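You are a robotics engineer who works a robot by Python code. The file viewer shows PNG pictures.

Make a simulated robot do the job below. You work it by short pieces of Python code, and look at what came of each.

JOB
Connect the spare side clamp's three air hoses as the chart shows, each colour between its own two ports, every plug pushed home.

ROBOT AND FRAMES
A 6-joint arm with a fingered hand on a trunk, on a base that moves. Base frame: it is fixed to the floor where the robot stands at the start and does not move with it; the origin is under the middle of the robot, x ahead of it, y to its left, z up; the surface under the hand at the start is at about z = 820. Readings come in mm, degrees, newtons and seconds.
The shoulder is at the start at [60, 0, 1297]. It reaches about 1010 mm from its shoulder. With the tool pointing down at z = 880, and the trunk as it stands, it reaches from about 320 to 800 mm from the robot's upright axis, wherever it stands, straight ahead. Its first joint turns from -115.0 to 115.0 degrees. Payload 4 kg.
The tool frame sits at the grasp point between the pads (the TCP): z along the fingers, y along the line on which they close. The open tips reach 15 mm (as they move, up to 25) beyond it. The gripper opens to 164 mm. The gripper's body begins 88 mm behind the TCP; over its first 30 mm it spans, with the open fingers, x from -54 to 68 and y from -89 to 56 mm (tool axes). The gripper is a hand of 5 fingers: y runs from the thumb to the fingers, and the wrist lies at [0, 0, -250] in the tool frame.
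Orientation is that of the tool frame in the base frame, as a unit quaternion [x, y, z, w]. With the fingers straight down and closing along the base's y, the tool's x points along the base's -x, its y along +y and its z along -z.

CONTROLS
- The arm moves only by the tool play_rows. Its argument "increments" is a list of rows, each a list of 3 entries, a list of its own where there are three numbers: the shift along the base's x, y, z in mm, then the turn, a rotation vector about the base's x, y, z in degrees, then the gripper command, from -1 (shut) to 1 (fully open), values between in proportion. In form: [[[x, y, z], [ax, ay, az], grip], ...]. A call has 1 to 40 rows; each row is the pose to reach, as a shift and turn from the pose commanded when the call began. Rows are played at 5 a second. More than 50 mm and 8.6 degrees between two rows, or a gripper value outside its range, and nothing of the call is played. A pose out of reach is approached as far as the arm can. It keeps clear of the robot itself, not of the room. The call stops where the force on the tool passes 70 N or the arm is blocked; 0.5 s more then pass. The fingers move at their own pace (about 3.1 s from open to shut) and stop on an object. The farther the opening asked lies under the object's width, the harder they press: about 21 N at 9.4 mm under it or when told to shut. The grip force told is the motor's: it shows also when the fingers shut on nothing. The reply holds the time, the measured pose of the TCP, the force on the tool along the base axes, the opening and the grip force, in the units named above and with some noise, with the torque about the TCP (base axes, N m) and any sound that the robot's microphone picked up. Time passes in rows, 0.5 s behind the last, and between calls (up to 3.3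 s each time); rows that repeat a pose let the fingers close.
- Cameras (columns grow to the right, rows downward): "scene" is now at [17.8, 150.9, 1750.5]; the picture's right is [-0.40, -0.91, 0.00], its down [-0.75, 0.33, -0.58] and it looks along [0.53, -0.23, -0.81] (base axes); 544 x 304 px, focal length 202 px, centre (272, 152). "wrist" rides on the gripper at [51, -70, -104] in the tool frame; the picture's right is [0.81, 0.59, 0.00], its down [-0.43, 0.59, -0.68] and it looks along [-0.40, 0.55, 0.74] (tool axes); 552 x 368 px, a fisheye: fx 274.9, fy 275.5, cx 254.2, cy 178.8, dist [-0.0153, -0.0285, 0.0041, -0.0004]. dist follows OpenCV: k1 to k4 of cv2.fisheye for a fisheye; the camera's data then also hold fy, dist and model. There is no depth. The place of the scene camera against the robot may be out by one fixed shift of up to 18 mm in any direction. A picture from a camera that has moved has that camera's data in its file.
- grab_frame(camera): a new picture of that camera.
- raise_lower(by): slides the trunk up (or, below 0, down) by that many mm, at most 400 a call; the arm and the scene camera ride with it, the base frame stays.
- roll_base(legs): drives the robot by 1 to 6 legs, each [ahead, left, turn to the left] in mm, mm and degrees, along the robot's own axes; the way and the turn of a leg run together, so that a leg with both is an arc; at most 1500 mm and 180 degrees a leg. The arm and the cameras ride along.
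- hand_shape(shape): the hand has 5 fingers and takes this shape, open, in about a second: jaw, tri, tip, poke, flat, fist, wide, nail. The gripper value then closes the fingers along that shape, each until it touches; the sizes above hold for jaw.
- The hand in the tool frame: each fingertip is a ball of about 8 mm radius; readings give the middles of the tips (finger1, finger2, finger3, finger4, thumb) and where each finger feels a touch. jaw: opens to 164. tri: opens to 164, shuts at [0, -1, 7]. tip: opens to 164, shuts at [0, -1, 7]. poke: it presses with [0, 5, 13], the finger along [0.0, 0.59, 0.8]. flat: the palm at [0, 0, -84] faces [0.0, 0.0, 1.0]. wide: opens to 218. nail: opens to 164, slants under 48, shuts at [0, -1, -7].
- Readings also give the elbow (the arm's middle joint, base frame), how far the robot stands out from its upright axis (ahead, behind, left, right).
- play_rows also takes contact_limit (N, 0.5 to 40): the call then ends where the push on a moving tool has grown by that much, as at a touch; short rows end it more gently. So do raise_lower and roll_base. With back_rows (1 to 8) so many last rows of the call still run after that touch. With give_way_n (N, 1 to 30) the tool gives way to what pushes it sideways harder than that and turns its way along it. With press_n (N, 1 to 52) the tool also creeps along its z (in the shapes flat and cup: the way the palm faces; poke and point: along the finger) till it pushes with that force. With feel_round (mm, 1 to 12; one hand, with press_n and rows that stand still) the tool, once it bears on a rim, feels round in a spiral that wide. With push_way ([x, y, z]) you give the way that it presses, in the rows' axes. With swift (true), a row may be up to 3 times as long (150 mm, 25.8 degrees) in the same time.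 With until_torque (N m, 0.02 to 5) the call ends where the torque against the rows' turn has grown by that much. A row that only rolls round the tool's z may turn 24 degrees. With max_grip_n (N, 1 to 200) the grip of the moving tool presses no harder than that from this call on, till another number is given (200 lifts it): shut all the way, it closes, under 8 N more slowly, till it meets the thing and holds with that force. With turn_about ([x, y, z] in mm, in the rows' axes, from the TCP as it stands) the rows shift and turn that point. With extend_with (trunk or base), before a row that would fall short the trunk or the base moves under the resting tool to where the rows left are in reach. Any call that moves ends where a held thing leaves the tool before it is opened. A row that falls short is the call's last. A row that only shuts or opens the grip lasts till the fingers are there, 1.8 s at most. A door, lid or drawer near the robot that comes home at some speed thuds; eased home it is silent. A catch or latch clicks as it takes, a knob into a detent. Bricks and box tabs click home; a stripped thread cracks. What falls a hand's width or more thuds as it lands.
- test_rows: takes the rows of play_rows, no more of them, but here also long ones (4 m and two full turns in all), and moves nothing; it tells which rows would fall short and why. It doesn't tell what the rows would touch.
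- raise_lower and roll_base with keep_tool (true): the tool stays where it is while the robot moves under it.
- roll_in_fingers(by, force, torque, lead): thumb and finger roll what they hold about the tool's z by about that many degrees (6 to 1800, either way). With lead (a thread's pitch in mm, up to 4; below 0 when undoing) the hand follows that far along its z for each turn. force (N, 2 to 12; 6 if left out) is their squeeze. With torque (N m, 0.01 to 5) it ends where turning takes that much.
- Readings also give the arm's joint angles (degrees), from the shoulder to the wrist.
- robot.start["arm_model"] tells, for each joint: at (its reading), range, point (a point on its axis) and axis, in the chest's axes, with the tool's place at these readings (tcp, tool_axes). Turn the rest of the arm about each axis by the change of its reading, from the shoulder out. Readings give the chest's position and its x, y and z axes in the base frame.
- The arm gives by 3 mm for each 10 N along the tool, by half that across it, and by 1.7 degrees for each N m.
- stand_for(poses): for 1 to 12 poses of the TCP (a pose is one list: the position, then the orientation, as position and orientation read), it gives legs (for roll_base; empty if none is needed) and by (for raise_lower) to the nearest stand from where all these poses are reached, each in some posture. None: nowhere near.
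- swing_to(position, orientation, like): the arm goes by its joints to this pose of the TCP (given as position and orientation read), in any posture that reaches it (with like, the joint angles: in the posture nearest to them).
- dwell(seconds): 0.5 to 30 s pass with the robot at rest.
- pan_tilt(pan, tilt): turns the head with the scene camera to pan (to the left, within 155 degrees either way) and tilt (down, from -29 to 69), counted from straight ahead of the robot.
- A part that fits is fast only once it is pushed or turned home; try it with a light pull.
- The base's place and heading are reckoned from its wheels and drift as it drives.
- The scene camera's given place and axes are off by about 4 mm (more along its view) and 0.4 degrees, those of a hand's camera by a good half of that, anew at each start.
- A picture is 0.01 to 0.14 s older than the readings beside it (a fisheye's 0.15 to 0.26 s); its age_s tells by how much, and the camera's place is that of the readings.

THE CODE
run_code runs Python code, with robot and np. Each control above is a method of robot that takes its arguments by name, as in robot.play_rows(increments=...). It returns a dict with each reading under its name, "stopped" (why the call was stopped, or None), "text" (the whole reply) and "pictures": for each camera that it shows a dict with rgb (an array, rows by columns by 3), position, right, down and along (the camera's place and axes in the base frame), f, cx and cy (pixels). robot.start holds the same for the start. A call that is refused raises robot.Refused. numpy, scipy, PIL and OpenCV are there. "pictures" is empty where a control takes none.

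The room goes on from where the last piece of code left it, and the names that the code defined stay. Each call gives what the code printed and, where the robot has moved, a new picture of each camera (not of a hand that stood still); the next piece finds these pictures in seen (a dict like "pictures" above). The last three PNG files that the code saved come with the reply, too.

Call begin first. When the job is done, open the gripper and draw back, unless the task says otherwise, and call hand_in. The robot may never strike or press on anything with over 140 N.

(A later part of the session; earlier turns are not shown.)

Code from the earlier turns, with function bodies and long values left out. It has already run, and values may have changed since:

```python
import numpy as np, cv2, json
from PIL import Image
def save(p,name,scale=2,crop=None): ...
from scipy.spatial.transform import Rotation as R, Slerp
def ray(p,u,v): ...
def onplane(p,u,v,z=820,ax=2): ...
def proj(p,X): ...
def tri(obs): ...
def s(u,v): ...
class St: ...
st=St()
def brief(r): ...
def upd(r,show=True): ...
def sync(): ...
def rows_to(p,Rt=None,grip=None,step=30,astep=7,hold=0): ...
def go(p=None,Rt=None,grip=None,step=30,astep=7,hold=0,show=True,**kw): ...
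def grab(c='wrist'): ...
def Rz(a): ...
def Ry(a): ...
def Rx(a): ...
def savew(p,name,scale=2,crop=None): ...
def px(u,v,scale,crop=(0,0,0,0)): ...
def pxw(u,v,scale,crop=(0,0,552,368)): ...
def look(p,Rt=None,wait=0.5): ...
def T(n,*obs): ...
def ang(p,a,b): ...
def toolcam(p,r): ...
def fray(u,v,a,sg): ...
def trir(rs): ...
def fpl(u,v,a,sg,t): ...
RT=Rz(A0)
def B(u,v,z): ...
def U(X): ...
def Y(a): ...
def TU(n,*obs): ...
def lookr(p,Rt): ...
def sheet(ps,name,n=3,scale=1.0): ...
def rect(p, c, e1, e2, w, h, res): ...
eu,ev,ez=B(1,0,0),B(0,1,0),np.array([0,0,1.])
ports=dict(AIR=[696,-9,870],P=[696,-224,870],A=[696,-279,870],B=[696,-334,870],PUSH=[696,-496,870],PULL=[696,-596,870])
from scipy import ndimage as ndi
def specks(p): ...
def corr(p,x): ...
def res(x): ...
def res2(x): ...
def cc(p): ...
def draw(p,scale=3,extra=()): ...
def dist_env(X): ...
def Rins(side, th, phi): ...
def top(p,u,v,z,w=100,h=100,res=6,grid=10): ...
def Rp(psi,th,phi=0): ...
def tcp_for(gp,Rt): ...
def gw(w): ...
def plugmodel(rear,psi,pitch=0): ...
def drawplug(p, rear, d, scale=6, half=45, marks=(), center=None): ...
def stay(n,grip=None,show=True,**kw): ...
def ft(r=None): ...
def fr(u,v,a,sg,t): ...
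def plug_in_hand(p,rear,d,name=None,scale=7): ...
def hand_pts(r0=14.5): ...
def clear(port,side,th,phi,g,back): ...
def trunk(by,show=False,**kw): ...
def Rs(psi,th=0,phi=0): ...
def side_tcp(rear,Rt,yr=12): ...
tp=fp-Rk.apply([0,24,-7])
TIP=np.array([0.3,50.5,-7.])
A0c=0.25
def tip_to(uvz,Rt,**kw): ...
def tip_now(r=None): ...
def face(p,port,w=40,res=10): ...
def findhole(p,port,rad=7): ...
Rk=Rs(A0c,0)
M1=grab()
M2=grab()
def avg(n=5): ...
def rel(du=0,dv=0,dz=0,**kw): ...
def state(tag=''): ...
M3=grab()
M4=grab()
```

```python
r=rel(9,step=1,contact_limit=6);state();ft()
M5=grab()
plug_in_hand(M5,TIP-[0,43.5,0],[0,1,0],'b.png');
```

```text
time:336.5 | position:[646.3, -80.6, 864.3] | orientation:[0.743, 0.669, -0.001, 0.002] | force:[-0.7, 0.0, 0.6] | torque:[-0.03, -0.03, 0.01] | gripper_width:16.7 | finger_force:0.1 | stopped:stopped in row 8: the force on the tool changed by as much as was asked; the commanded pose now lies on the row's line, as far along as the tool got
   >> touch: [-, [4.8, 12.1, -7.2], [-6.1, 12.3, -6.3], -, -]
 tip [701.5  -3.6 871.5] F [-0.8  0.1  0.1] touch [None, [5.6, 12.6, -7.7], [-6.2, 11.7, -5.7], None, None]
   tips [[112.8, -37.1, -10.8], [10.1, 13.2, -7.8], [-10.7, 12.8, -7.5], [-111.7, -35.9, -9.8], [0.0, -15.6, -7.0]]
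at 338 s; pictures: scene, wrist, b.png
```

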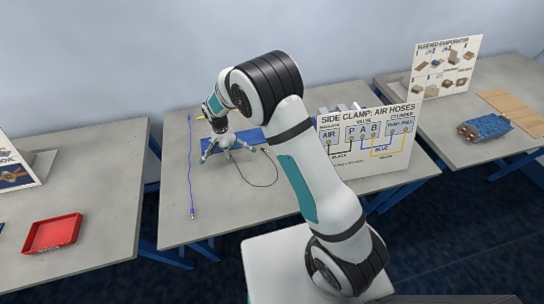

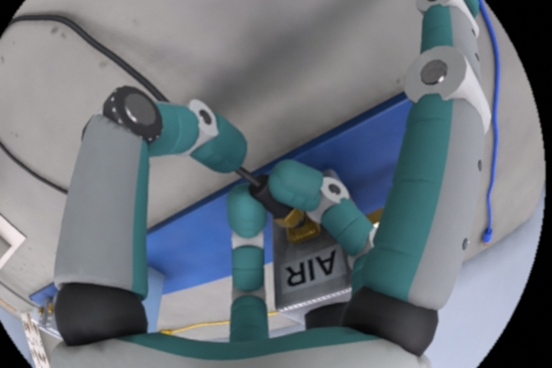

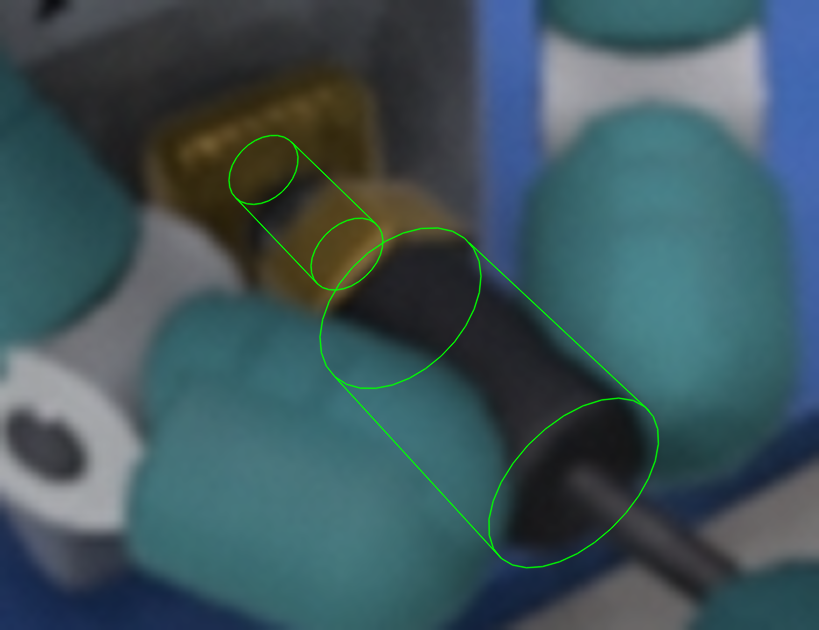

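```python
def pushlog(n,du=1,fmax=22):
    for i in range(n):
        r=rel(du,hold=2,show=False)
        F=U(r['mean force']);snd=[l for l in r['text'].split('\n') if 'sound' in l.lower() or 'click' in l.lower() or 'heard' in l.lower()]
        print(i,'tip',tip_now(),'F',F,'T',U(r['torque'])*100,'w',r['gripper_width'],r['finger_force'],r.get('touch'),r['fingertips'][1:3],snd,r['stopped'])
        if np.linalg.norm(F)>fmax or snd or r['stopped']: break
pushlog(10,1,15)
M5=grab()
plug_in_hand(M5,TIP-[0,43.5,0],[0,1,0],'b.png');
```

```text
0 tip [701.7  -3.8 871.8] F [-3.9  0.3 -0.8] T [-0.1  1.   2. ] w 16.9 0.2 [None, [5.6, 12.7, -7.0], [-6.2, 12.3, -5.9], None, None] [[10.9, 12.1, -7.8], [-10.7, 12.8, -7.5]] [] None
1 tip [701.9  -4.  871.3] F [-4.5  0.7 -0.1] T [-0.9 -1.1  5. ] w 16.8 0.1 [None, [7.1, 11.6, -6.0], [-6.4, 12.5, -5.7], None, None] [[10.9, 12.1, -7.8], [-10.8, 12.1, -7.6]] [] None
2 tip [702.3  -3.8 871. ] F [-7.4  1.   0.1] T [-0.5 -4.1  2. ] w 17.3 0.1 [None, [6.2, 11.4, -7.3], [-6.7, 12.6, -5.5], None, None] [[10.9, 12.1, -7.8], [-10.8, 12.1, -7.6]] [] None
3 tip [702.5  -4.3 871.3] F [-9.1  1.3 -0.5] T [-3.5 -4.4  6. ] w 16.9 0.1 [None, [7.3, 11.7, -6.5], [-5.7, 11.7, -5.9], None, None] [[10.9, 12.1, -7.8], [-10.8, 12.1, -7.6]] [] None
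4 tip [702.9  -3.9 870. ] F [-10.8   1.5   0.4] T [ -3.7 -11.5   5. ] w 16.9 0.2 [None, [6.9, 12.1, -7.3], [-5.8, 11.7, -5.5], None, None] [[10.9, 12.1, -7.8], [-10.8, 12.1, -7.6]] [] None
5 tip [703.2  -3.8 869.9] F [-11.9   1.5   0.4] T [ -4.  -17.6  12. ] w 16.7 0.0 [None, [7.4, 12.2, -6.9], [-6.6, 12.1, -6.2], None, None] [[10.9, 12.1, -7.8], [-10.8, 12.1, -7.6]] [] None
6 tip [703.3  -3.8 869.8] F [-12.1   1.3   0.3] T [ -0.7 -11.2   7. ] w 16.9 0.0 [None, [7.0, 11.6, -6.2], [-5.9, 11.9, -6.5], None, None] [[10.9, 12.1, -7.8], [-10.8, 12.1, -7.6]] [] None
7 tip [705.1  -4.4 870.6] F [-13.4   2.2   0.1] T [ -9.6 -21.3  17. ] w 16.9 0.2 [None, [7.7, 11.9, -6.9], [-6.1, 12.4, -5.4], None, None] [[10.9, 12.1, -7.8], [-10.8, 12.1, -7.6]] [] None
8 tip [705.9  -4.5 870. ] F [-15.2   2.    0.6] T [-11.2 -16.4  15. ] w 16.9 0.1 [None, [7.3, 12.0, -7.2], [-5.6, 12.1, -5.8], None, None] [[10.9, 12.1, -7.8], [-10.8, 12.1, -7.6]] [] None
at 346 s; pictures: scene, wrist, b.png
```

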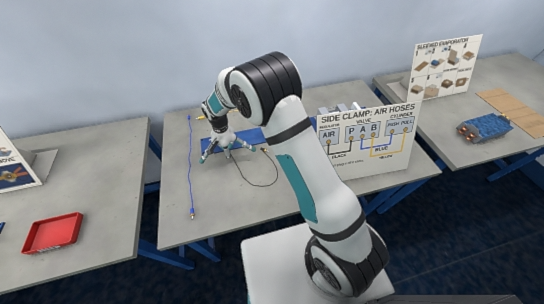

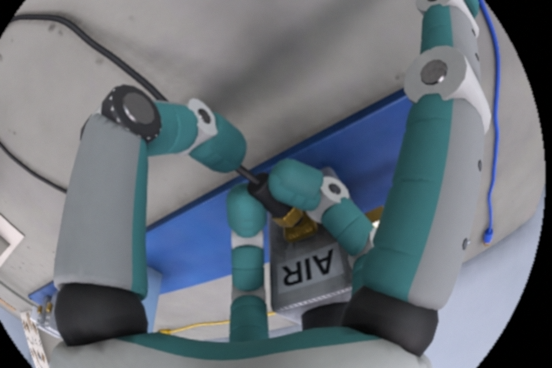

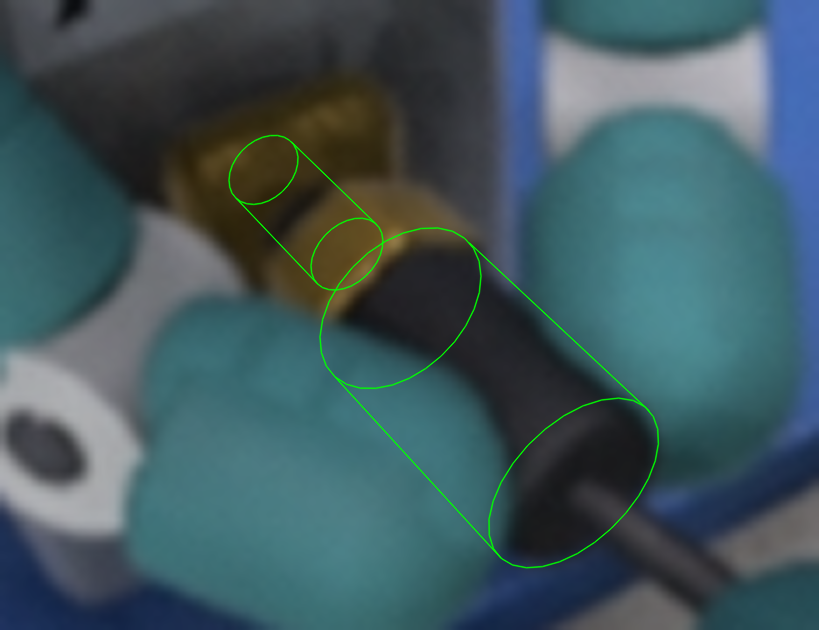

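```python
pushlog(7,1,26)
print(st.r['text'])
M5=grab()
plug_in_hand(M5,TIP-[0,43.5,0],[0,1,0],'b.png');
```

```text
0 tip [706.   -4.5 869.7] F [-16.    2.7   0.3] T [-13.  -26.7  16. ] w 16.8 0.1 [None, [6.9, 11.3, -6.7], [-5.7, 12.2, -6.3], None, None] [[10.9, 12.1, -7.8], [-10.8, 12.1, -7.6]] [] None
1 tip [707.   -4.4 869.4] F [-17.4   2.5   0.8] T [-11.3 -23.5  17. ] w 17.6 0.1 [None, [6.8, 12.4, -6.9], [-6.6, 12.3, -6.5], None, None] [[10.9, 12.1, -7.8], [-10.8, 12.1, -7.6]] [] None
2 tip [708.4  -3.  870.8] F [-15.8   3.    1.4] T [-18.6 -30.4  24. ] w 16.9 0.0 [None, [6.9, 11.7, -7.3], [-6.3, 11.6, -5.9], None, None] [[10.9, 12.1, -7.8], [-10.8, 12.1, -7.6]] [] None
3 tip [709.2  -3.9 871. ] F [-17.7   3.6   0.9] T [-20.1 -34.6  26. ] w 17.7 0.0 [None, [7.5, 12.3, -7.0], [-5.2, 11.6, -6.1], None, None] [[10.9, 11.4, -7.2], [-10.8, 12.1, -7.6]] ['heard: snap'] None
time: 349.2
position: [653.7, -81.7, 863.9]
orientation: [0.743, 0.669, -0.002, 0.003]
force: [-17.1, 6.0, 1.6]
mean force: [-17.16, 5.66, 0.87]
torque: [-0.24, -0.32, 0.26]
gripper_width: 17.7
finger_force: 0.0
shape: nail
fingertips: [[112.8, -37.1, -10.8], [10.9, 11.4, -7.2], [-10.8, 12.1, -7.6], [-111.7, -35.9, -9.8], [0.0, -17.4, -8.2]]
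touch: [-, [7.5, 12.3, -7.0], [-5.2, 11.6, -6.1], -, -]
joint angles: [-22.3, 43.4, 0.0, 92.6, -0.5, 44.0, 21.9]
elbow: [354.4, -164.6, 1378.7]
joints allow a turn about the tool's z of: [150.0, -190.0]
trunk travel left (down, up): [-676.0, 314.0]
robot x, y, heading: [38.3, -231.9, -6.4]
stands out: [659.0, 332.0, 346.0, 308.0]
chest position: [34.2, -230.5, 1147.8]
chest axes: [[0.9934, -0.1149, 0.0002], [0.115, 0.9934, -0.0021], [0.0001, 0.0021, 1.0]]
head pan, tilt: [-15.1, 55.0]
heard: snap
at 349 s; pictures: scene, wrist, b.png
```

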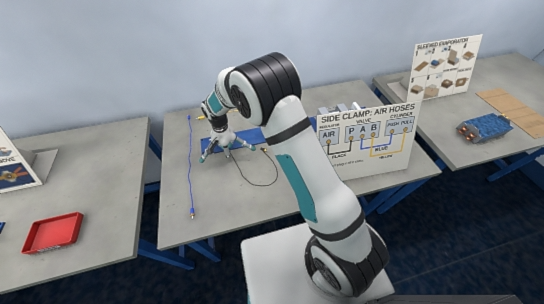

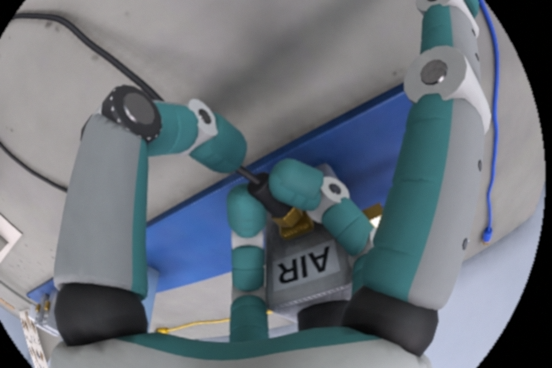

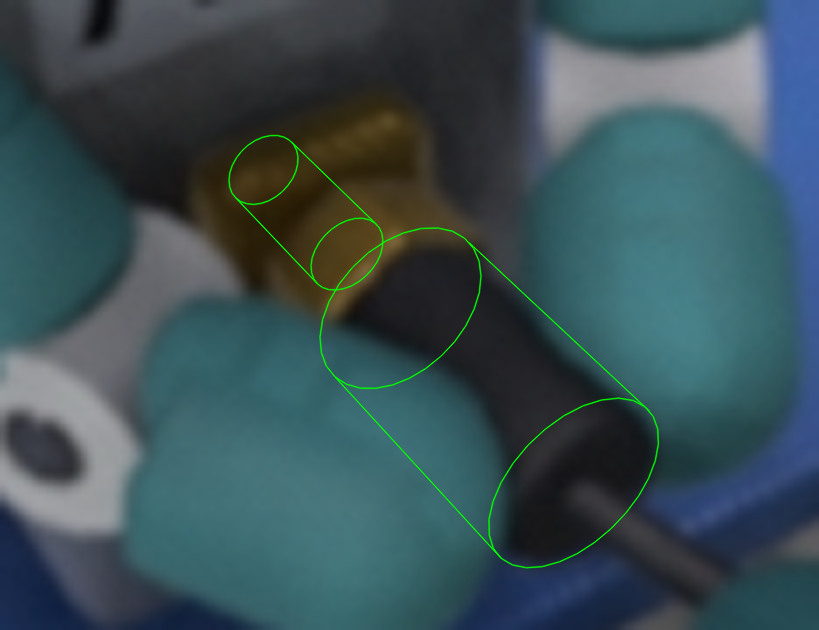

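```python
for i in range(8):
    r=rel(-2,hold=2,show=False);F=U(r['mean force']);print(tip_now(),F,r.get('touch'),r.get('heard'))
    if F[0]>4: break
M5=grab()
plug_in_hand(M5,TIP-[0,43.5,0],[0,1,0],'b.png');
```

```text
[708.8  -3.8 871. ] [-13.7   3.1   0.7] [None, [6.6, 12.8, -7.2], [-6.0, 13.5, -5.3], None, None] None
[708.7  -3.5 870.8] [-9.9  3.4  0.5] [None, [7.1, 13.3, -6.9], [-6.9, 13.4, -6.4], None, None] None
[706.4  -2.8 870.5] [-7.1  4.1  0.3] [None, [7.2, 13.8, -5.9], [-5.3, 14.2, -4.9], None, None] None
[706.1  -3.7 871. ] [-3.4  3.8 -0.5] [None, [6.4, 15.2, -5.5], [-6.6, 14.3, -4.9], None, None] None
[705.8  -3.7 871. ] [-0.6  3.2 -0.1] [None, [7.5, 15.4, -6.3], [-5.0, 14.2, -4.5], None, None] None
[705.8  -3.7 871.2] [ 3.   3.5 -1.2] [None, [7.2, 14.1, -5.6], [-5.4, 14.9, -4.6], None, None] None
[705.5  -3.7 871.7] [ 7.2  2.7 -1.3] [None, [7.3, 14.8, -4.9], [-6.0, 14.9, -4.7], None, None] None
at 356 s; pictures: scene, wrist, b.png
```

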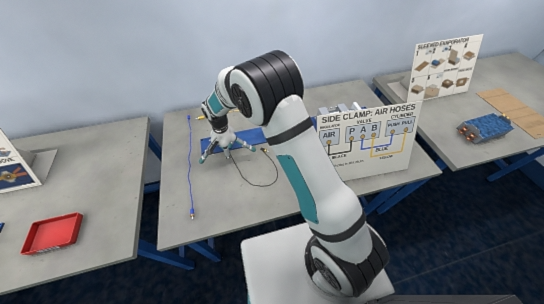

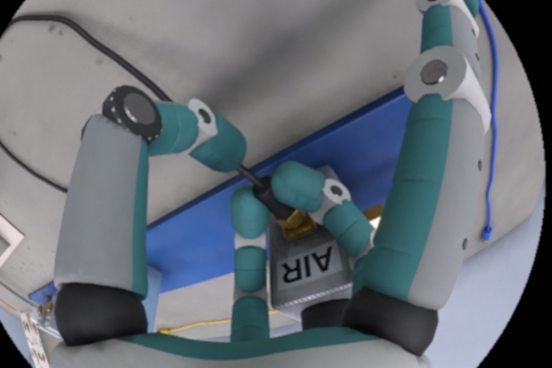

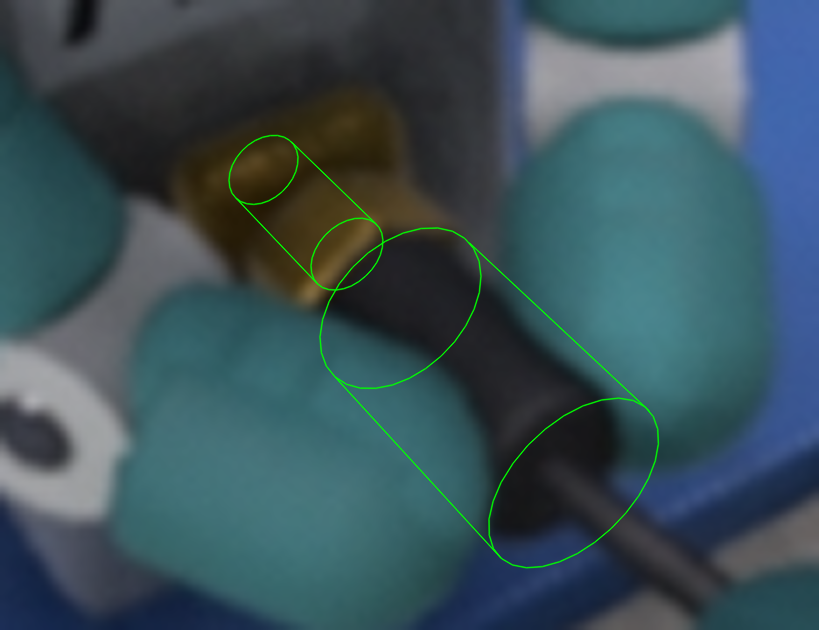

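```python
rel(2.5,-1,hold=2,show=False);state()
PV=np.array([0,14,-6.])
def pitch(dth,pv=None,du=0,**kw):
    pv=PV if pv is None else pv
    Rw=R.from_rotvec(-ev*dth,degrees=True);c=st.p+st.R.apply(pv)
    Rn=Rw*st.R
    return go(c-Rn.apply(pv)+eu*du,Rn,**kw)
for i in range(4):
    r=pitch(4,astep=1.5,hold=3,show=False)
    print(U(r['mean force']),U(r['torque'])*100,r.get('touch'),r['fingertips'][1:3],r.get('heard'),r['stopped'])
    if np.linalg.norm(r['mean force'])>10: break
M5=grab();savew(M5,'b.png',5,(170,110,390,300))
```

```text
tip [706.5  -4.9 872.8] F [ 4.   4.7 -1.2] touch [None, [6.9, 13.0, -5.7], [-7.0, 13.2, -5.2], None, None]
[ 6.6  3.3 -2. ] [-9.1  9.   9. ] [None, [7.5, 13.1, -6.8], [-4.6, 12.5, -5.3], None, None] [[11.5, 13.4, -8.7], [-9.5, 12.9, -7.8]] None None
[ 6.9  2.7 -2.5] [-5.  16.5  6. ] [None, [7.5, 11.4, -5.9], [-5.8, 11.9, -4.9], None, None] [[12.0, 12.0, -7.7], [-9.9, 12.9, -6.8]] None None
[ 6.9  1.6 -2. ] [-1.3 20.  -1. ] [None, [6.8, 12.0, -6.1], [-6.0, 12.0, -6.1], None, None] [[10.6, 11.3, -8.3], [-10.5, 13.5, -8.6]] None None
[ 6.9  2.5 -3.6] [-2.7 22.8  2. ] [None, [7.2, 11.7, -5.6], [-5.1, 11.4, -6.2], None, None] [[10.6, 11.3, -8.3], [-10.5, 13.5, -8.6]] None None
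at 364 s; pictures: scene, wrist, b.png
```

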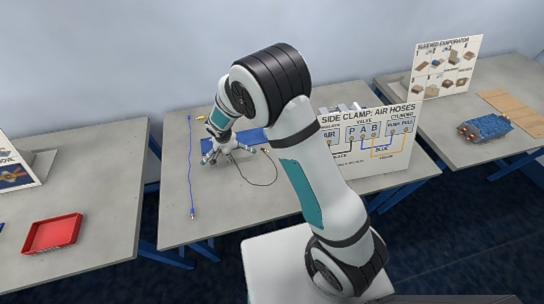

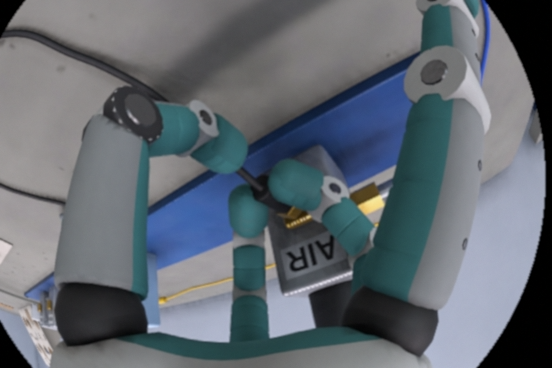

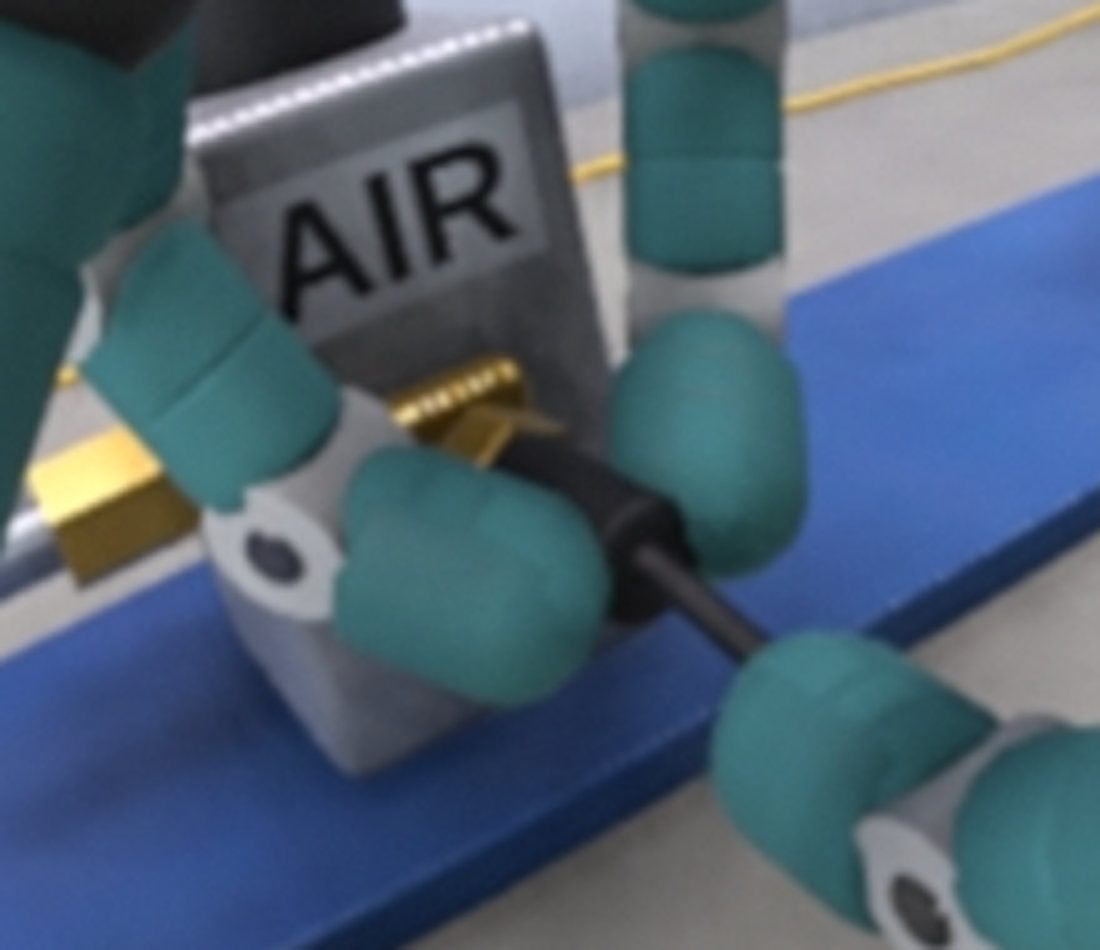

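```python
rel(1,hold=1,show=False)
r=rel(-2,grip=gw(32),hold=4);ft()
rel(-4,0,25,step=5,show=False)
go(B(620,-10,930),Y(-70),grip=gw(60),show=False)
N1=look(B(640,-60,900),Y(0));savew(N1,'a.png',4,(130,80,400,310));brief(st.r)
```

```text
time:366.2 | position:[647.2, -84.0, 858.4] | orientation:[0.736, 0.663, 0.09, 0.102] | force:[-4.5, 3.8, -3.6] | torque:[-0.02, 0.13, 0.05] | gripper_width:33.3 | finger_force:0.1 | stopped:None
   >> touch: [-, [6.5, 19.1, -8.6], [-4.8, 19.1, -7.1], -, -]
   tips [[112.8, -37.1, -10.8], [11.6, 19.3, -9.4], [-11.3, 20.0, -10.7], [-111.7, -35.9, -9.8], [0.2, -25.0, -6.8]]
time:372.1 | position:[629.4, -135.7, 899.8] | orientation:[0.061, 0.998, 0.0, -0.002] | force:[-0.4, -0.2, -0.3] | torque:[0.02, 0.04, -0.01] | gripper_width:59.2 | finger_force:0.0 | stopped:None
at 372 s; pictures: scene, wrist, a.png
```

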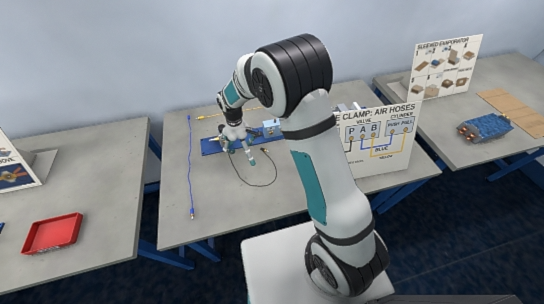

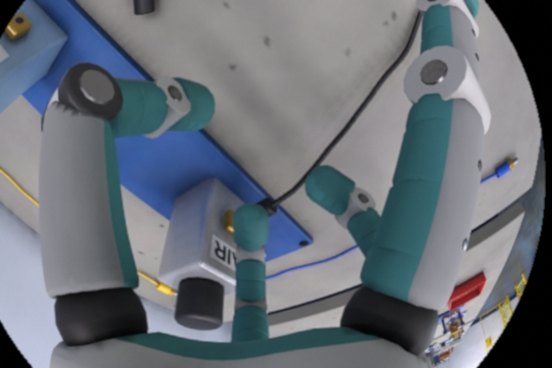

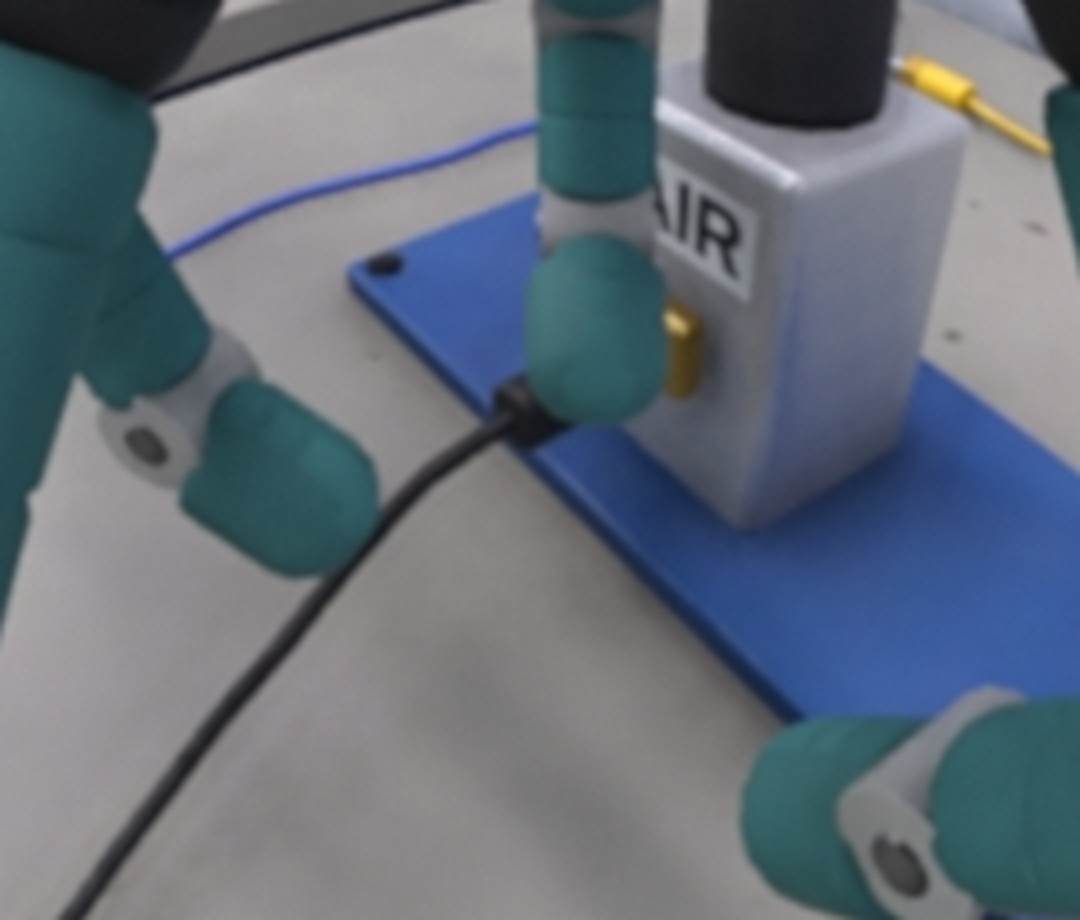

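```python
go(B(640,-50,930),Y(0),grip=1,hold=4,show=False)
N1=look(B(665,-20,945),Y(30));savew(N1,'a.png',5,(170,40,370,220))
N2=look(B(620,-170,910),Y(-54))
Image.fromarray(top(N2,620,-180,827.5,120,120,7,10)).save('b.png');brief(st.r)
```

```text
time:378.3 | position:[596.3, -242.2, 909.7] | orientation:[0.505, 0.863, 0.003, -0.003] | force:[-0.3, -0.2, -0.1] | torque:[0.01, 0.0, -0.01] | gripper_width:164.1 | finger_force:0.0 | stopped:None
at 378 s; pictures: scene, wrist, a.png, b.png
```

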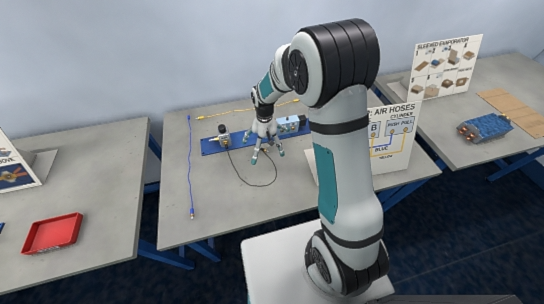

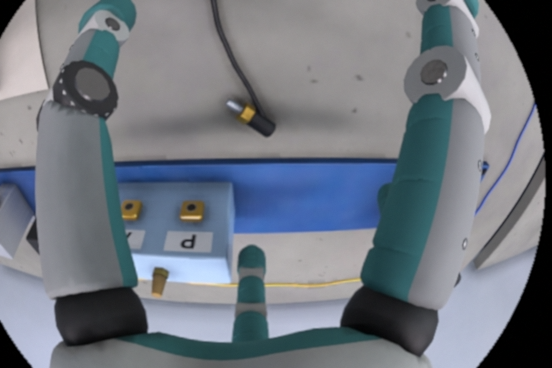

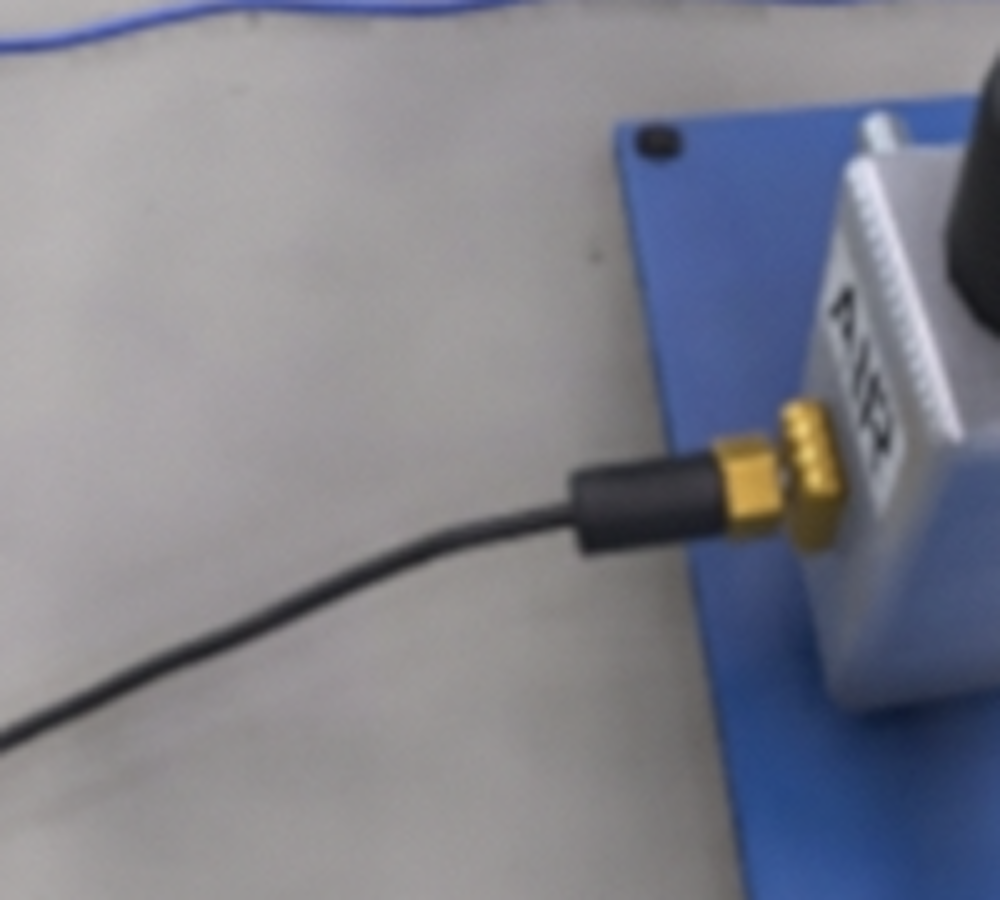

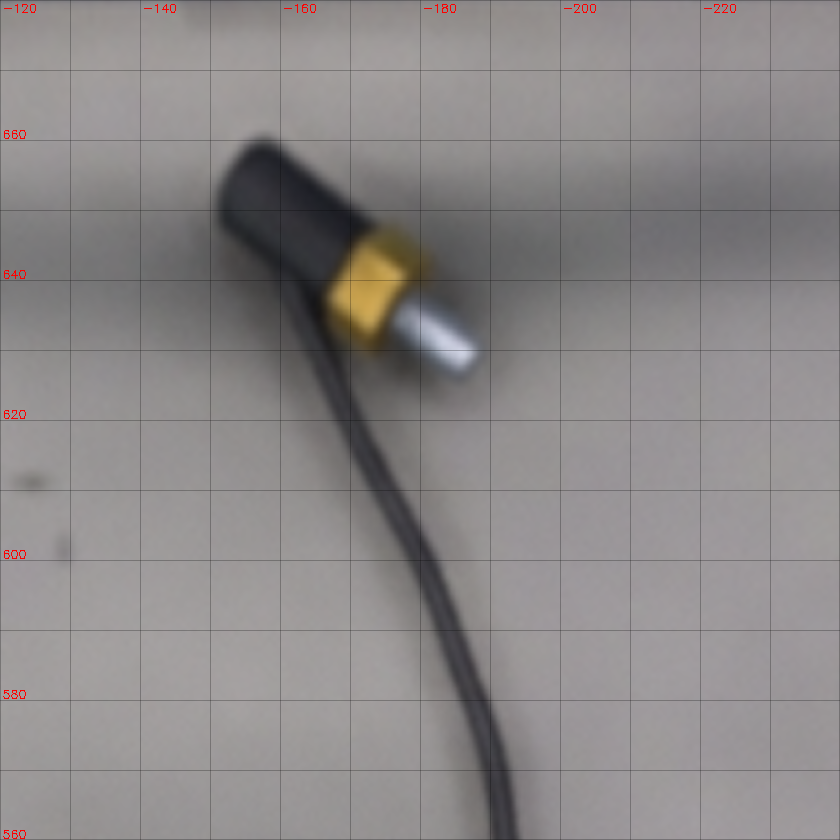

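```python
N3=look(B(540,-190,900),Y(0))
Image.fromarray(top(N3,540,-190,822.5,140,200,5,10)).save('b.png');brief(st.r)
```

```text
time:380.6 | position:[513.7, -251.8, 901.1] | orientation:[0.06, 0.998, -0.002, -0.003] | force:[-0.8, 0.5, -0.7] | torque:[-0.05, 0.0, 0.0] | gripper_width:164.1 | finger_force:0.0 | stopped:None
at 381 s; pictures: scene, wrist, b.png
```

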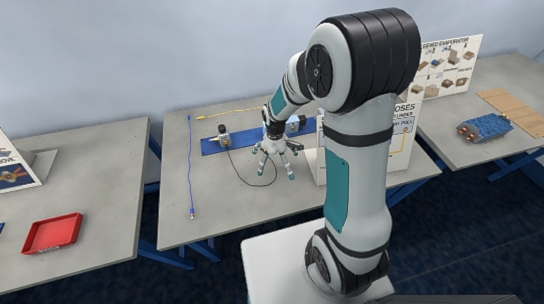

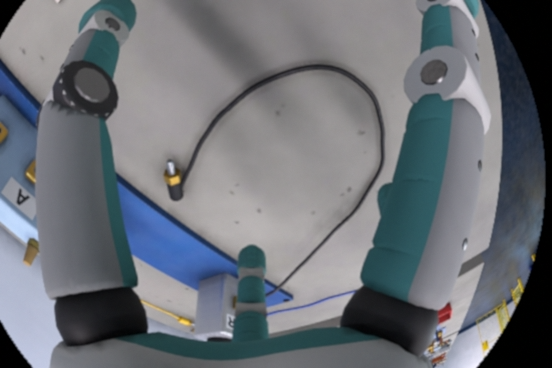

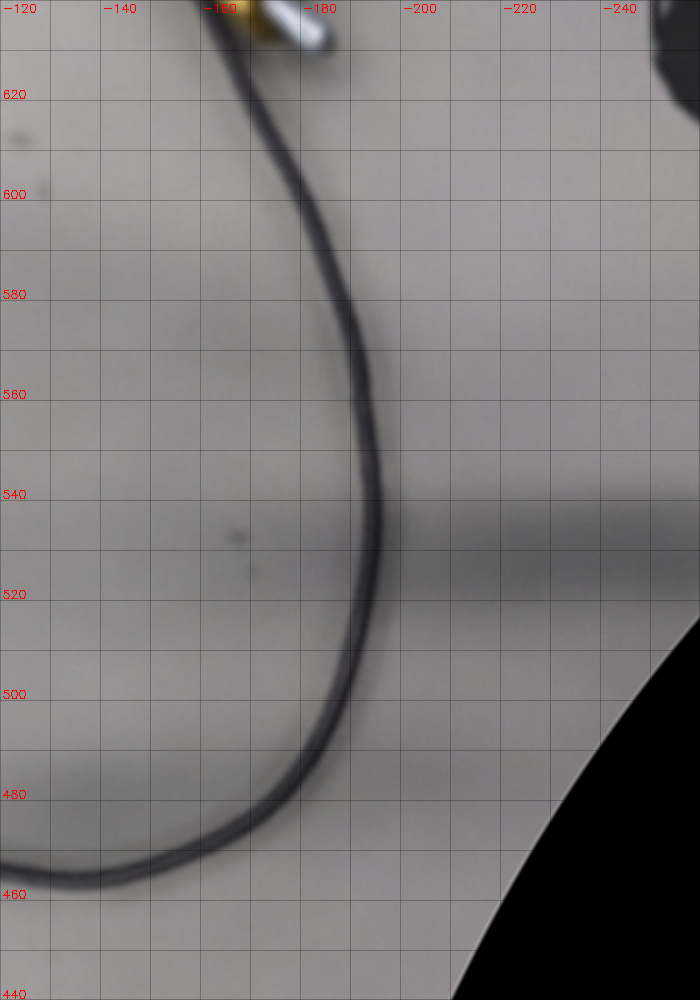

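```python
go(B(545,-194+24,840),Y(0),grip=gw(30),hold=8,show=False)
r=go(B(545,-194+24,820),step=1.5,contact_limit=2)
r=stay(3,press_n=3);sync()
r=rel(-50,0,0,step=4,press_n=3)
N4=grab();savew(N4,'a.png',2)
```

```text
time:386.5 | position:[520.8, -233.2, 823.2] | orientation:[0.06, 0.998, -0.003, -0.003] | force:[0.2, -0.8, 0.3] | torque:[-0.05, 0.02, 0.04] | gripper_width:30.4 | finger_force:0.0 | stopped:stopped in row 14: the force on the tool changed by as much as was asked; the commanded pose now lies on the row's line, as far along as the tool got
time:387.3 | position:[520.8, -233.1, 823.2] | orientation:[0.06, 0.998, -0.003, -0.003] | force:[0.6, -0.9, 2.2] | torque:[-0.04, 0.0, 0.03] | gripper_width:30.1 | finger_force:0.1 | stopped:None
time:390.3 | position:[472.8, -228.6, 823.0] | orientation:[0.06, 0.998, -0.001, -0.003] | force:[2.0, 0.4, 2.9] | torque:[-0.03, 0.0, 0.01] | gripper_width:30.4 | finger_force:0.1 | stopped:None
at 390 s; pictures: scene, wrist, a.png
```

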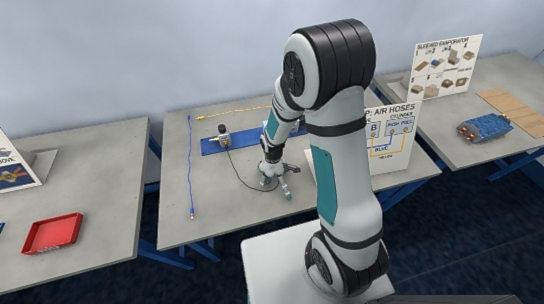

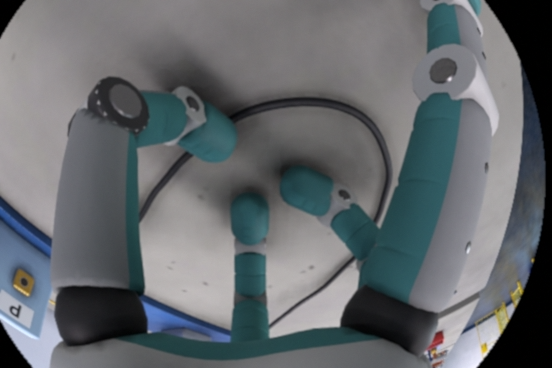

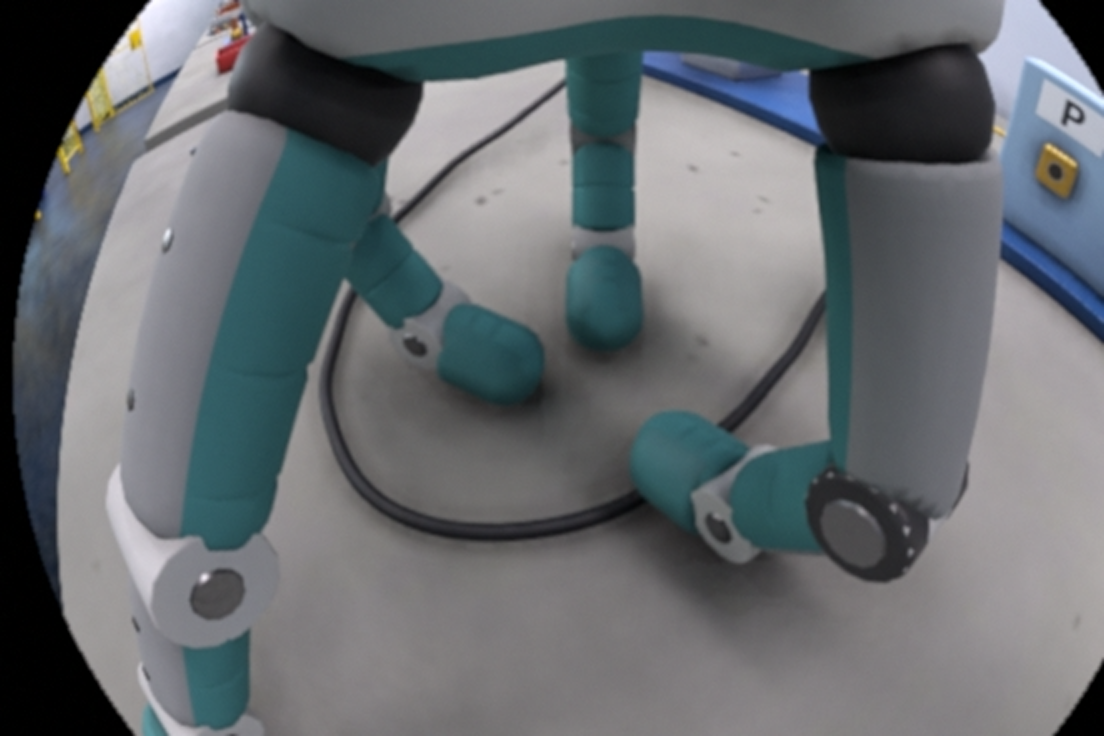

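```python
r=rel(-55,5,0,step=4,press_n=3)
rel(0,0,30,step=6,show=False)
go(B(500,-170,900),Y(-54),grip=0.6,hold=3,show=False)
N4=look(B(540,-170,890),Y(-54))
Image.fromarray(top(N4,550,-170,827.5,140,140,6,10)).save('b.png');brief(st.r)
```

```text
time:393.6 | position:[419.5, -215.7, 823.3] | orientation:[0.06, 0.998, -0.001, -0.002] | force:[2.3, -0.4, 3.5] | torque:[-0.12, 0.02, 0.06] | gripper_width:29.7 | finger_force:0.2 | stopped:None
time:398.6 | position:[515.2, -232.7, 888.8] | orientation:[0.506, 0.863, 0.001, 0.001] | force:[-0.4, -0.6, 0.4] | torque:[0.01, 0.01, -0.01] | gripper_width:130.9 | finger_force:0.0 | stopped:None
at 399 s; pictures: scene, wrist, b.png
```

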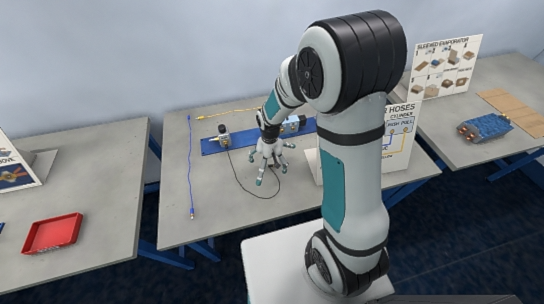

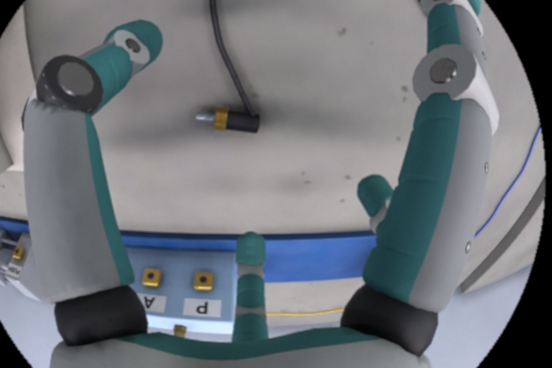

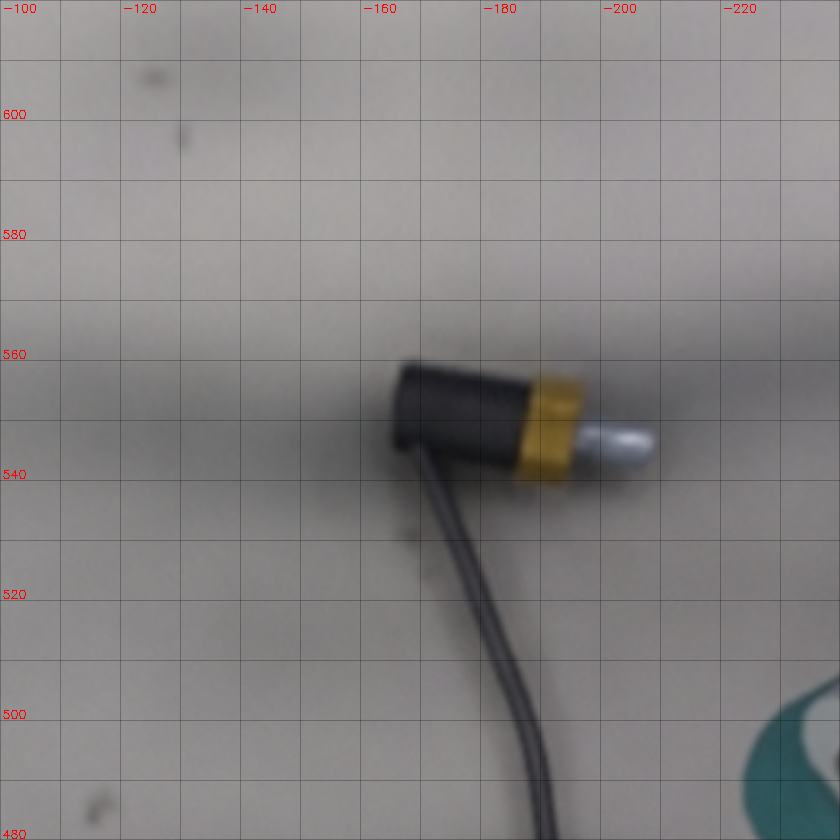

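```python
Rk=Rs(0,10)
go(B(570,-197,870),Rk,grip=gw(60),hold=6,show=False);ft()
th=np.array(st.r['fingertips'][4])
def thumb_to(uvz,**kw): return go(B(*uvz)-Rk.apply(th),Rk,**kw)
thumb_to([532,-198,845],hold=1,show=False)
r=thumb_to([532,-198,830.5],step=2,contact_limit=3)
for a in np.arange(-112,-35,12):
    thumb_to([552+37*np.cos(np.radians(a)),-166+37*np.sin(np.radians(a)),830.5],step=3,show=False)
N4=grab();savew(N4,'a.png',2)
rel(-3,-3,0,show=False);rel(0,0,30,step=8,show=False)
go(B(555,-170,890),Y(-90),grip=0.6,hold=5,show=False)
N4=grab()
Image.fromarray(top(N4,560,-170,827.5,100,120,8,5)).save('b.png');brief(st.r)
```

```text
tips [[112.9, -37.3, -9.5], [21.4, 28.9, -1.0], [-22.8, 31.1, -0.2], [-112.4, -35.4, -10.0], [-0.7, -38.3, -1.1]]
time:403.9 | position:[541.2, -262.6, 835.4] | orientation:[0.745, 0.661, 0.06, 0.064] | force:[0.6, 0.3, -0.5] | torque:[-0.01, -0.02, -0.01] | gripper_width:59.4 | finger_force:0.0 | stopped:None
time:414.5 | position:[529.2, -233.5, 888.7] | orientation:[0.747, 0.665, 0.001, 0.001] | force:[0.4, 0.5, 0.1] | torque:[-0.02, 0.01, 0.01] | gripper_width:129.8 | finger_force:0.1 | stopped:None
at 415 s; pictures: scene, wrist, a.png, b.png
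```

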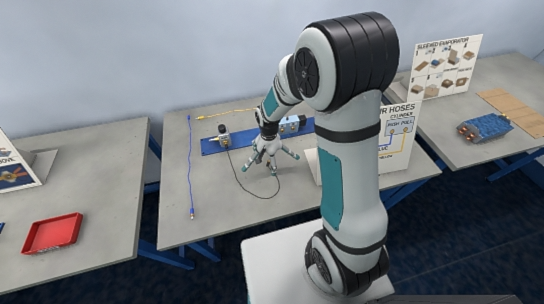

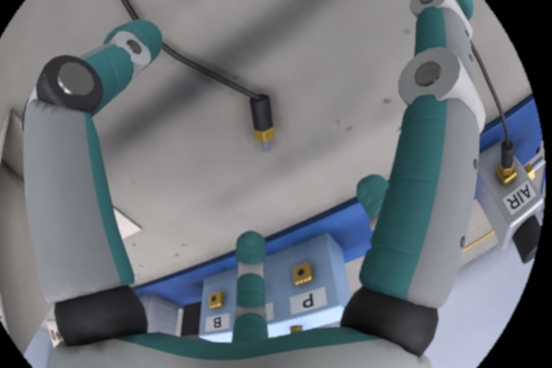

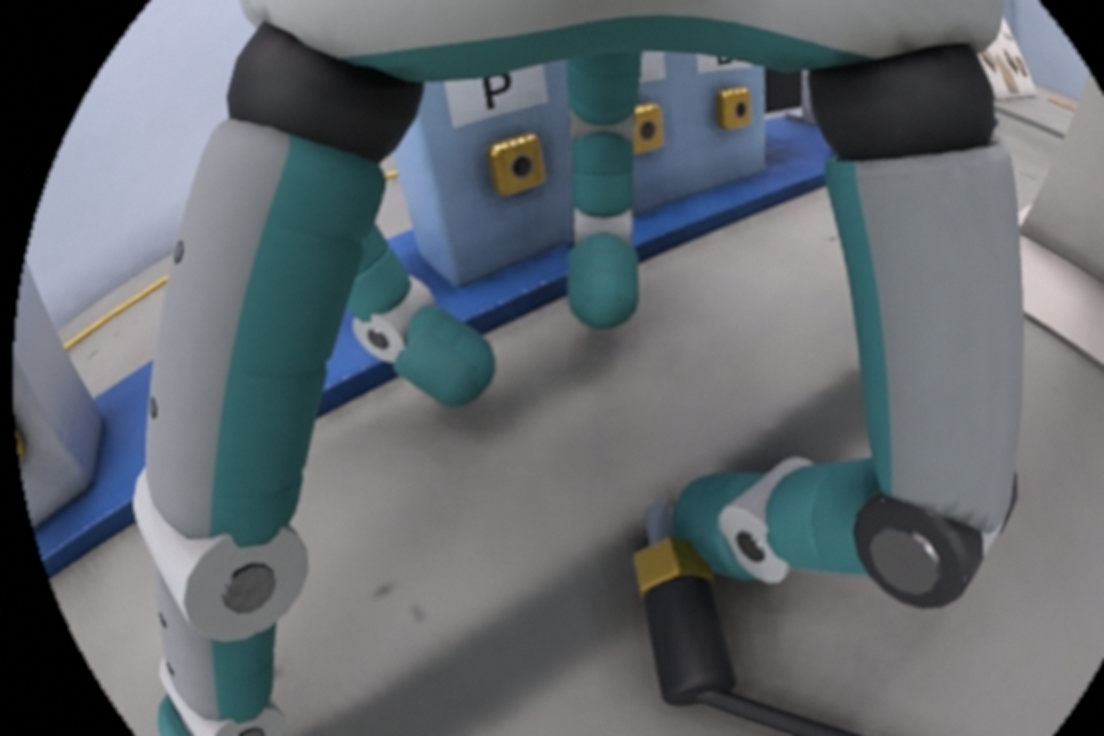

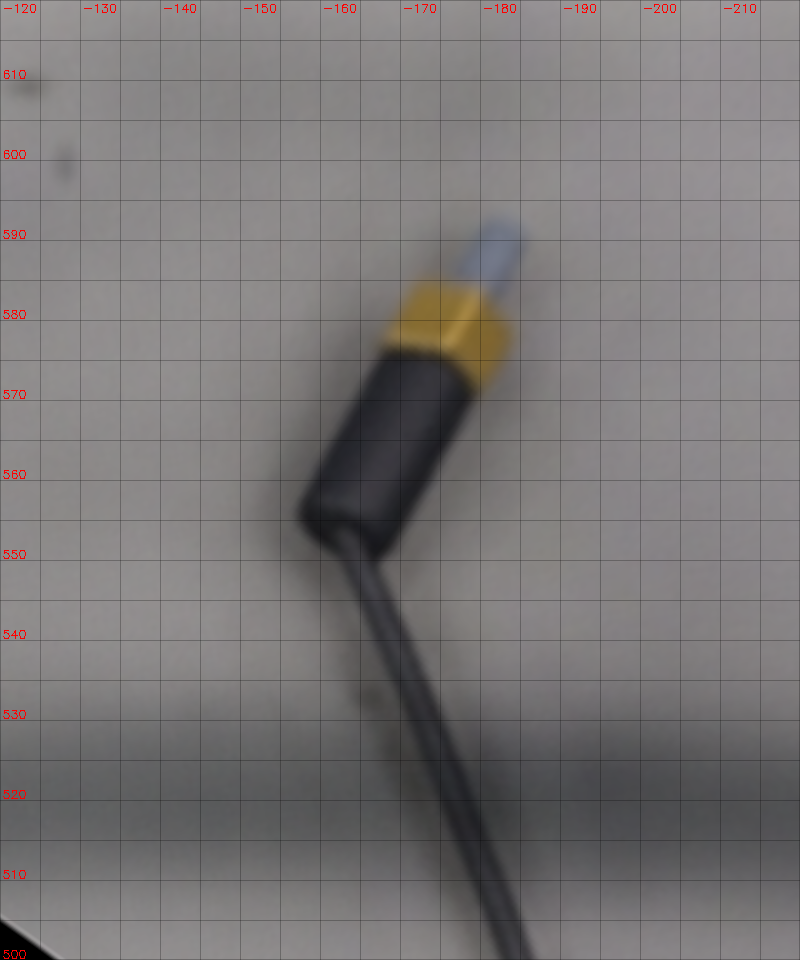

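```python
def side_hover(rear,psi,th=0,yr=12,h=20):
    global Rk,tp
    Rk=Rs(psi,th)
    d=RT.apply([np.cos(np.radians(psi)),np.sin(np.radians(psi)),0])
    tp=B(*rear)+d*(24-yr)-Rk.apply([0,24,-7])
    go(tp+[0,0,h+25],Rk,grip=gw(44),hold=4,show=False)
    go(tp+[0,0,h],Rk,hold=4,show=False)
def side_down():
    go(tp+[0,0,6],Rk,step=4,hold=1,show=False)
    r=go(tp+[0,0,-2],step=1,contact_limit=2);ft()
    G=grab();return G
rear=[553,-163,827.5]
side_hover(rear,-27.5,0,13)
G=side_down()
Image.fromarray(np.hstack([drawplug(cc(G),*plugmodel(rear,-27.5),scale=7),plug_in_hand(G,[0,13,-7],[0,1,0])])).save('b.png')
```

```text
time:421.2 | position:[517.2, -219.0, 821.2] | orientation:[0.883, 0.469, 0.002, 0.001] | force:[-0.2, -0.6, 3.3] | torque:[0.21, -0.03, 0.0] | gripper_width:40.9 | finger_force:4.9 | stopped:stopped in row 7: the force on the tool changed by as much as was asked; the commanded pose now lies on the row's line, as far along as the tool got
   >> touch: [[106.0, -34.2, 1.7], -, -, [-107.7, -34.5, 0.5], -]
   tips [[105.7, -34.1, -3.4], [15.5, 21.5, -8.1], [-16.6, 21.7, -7.8], [-107.6, -35.3, -5.6], [0.2, -29.0, -8.1]]
at 421 s; pictures: scene, wrist, b.png
```

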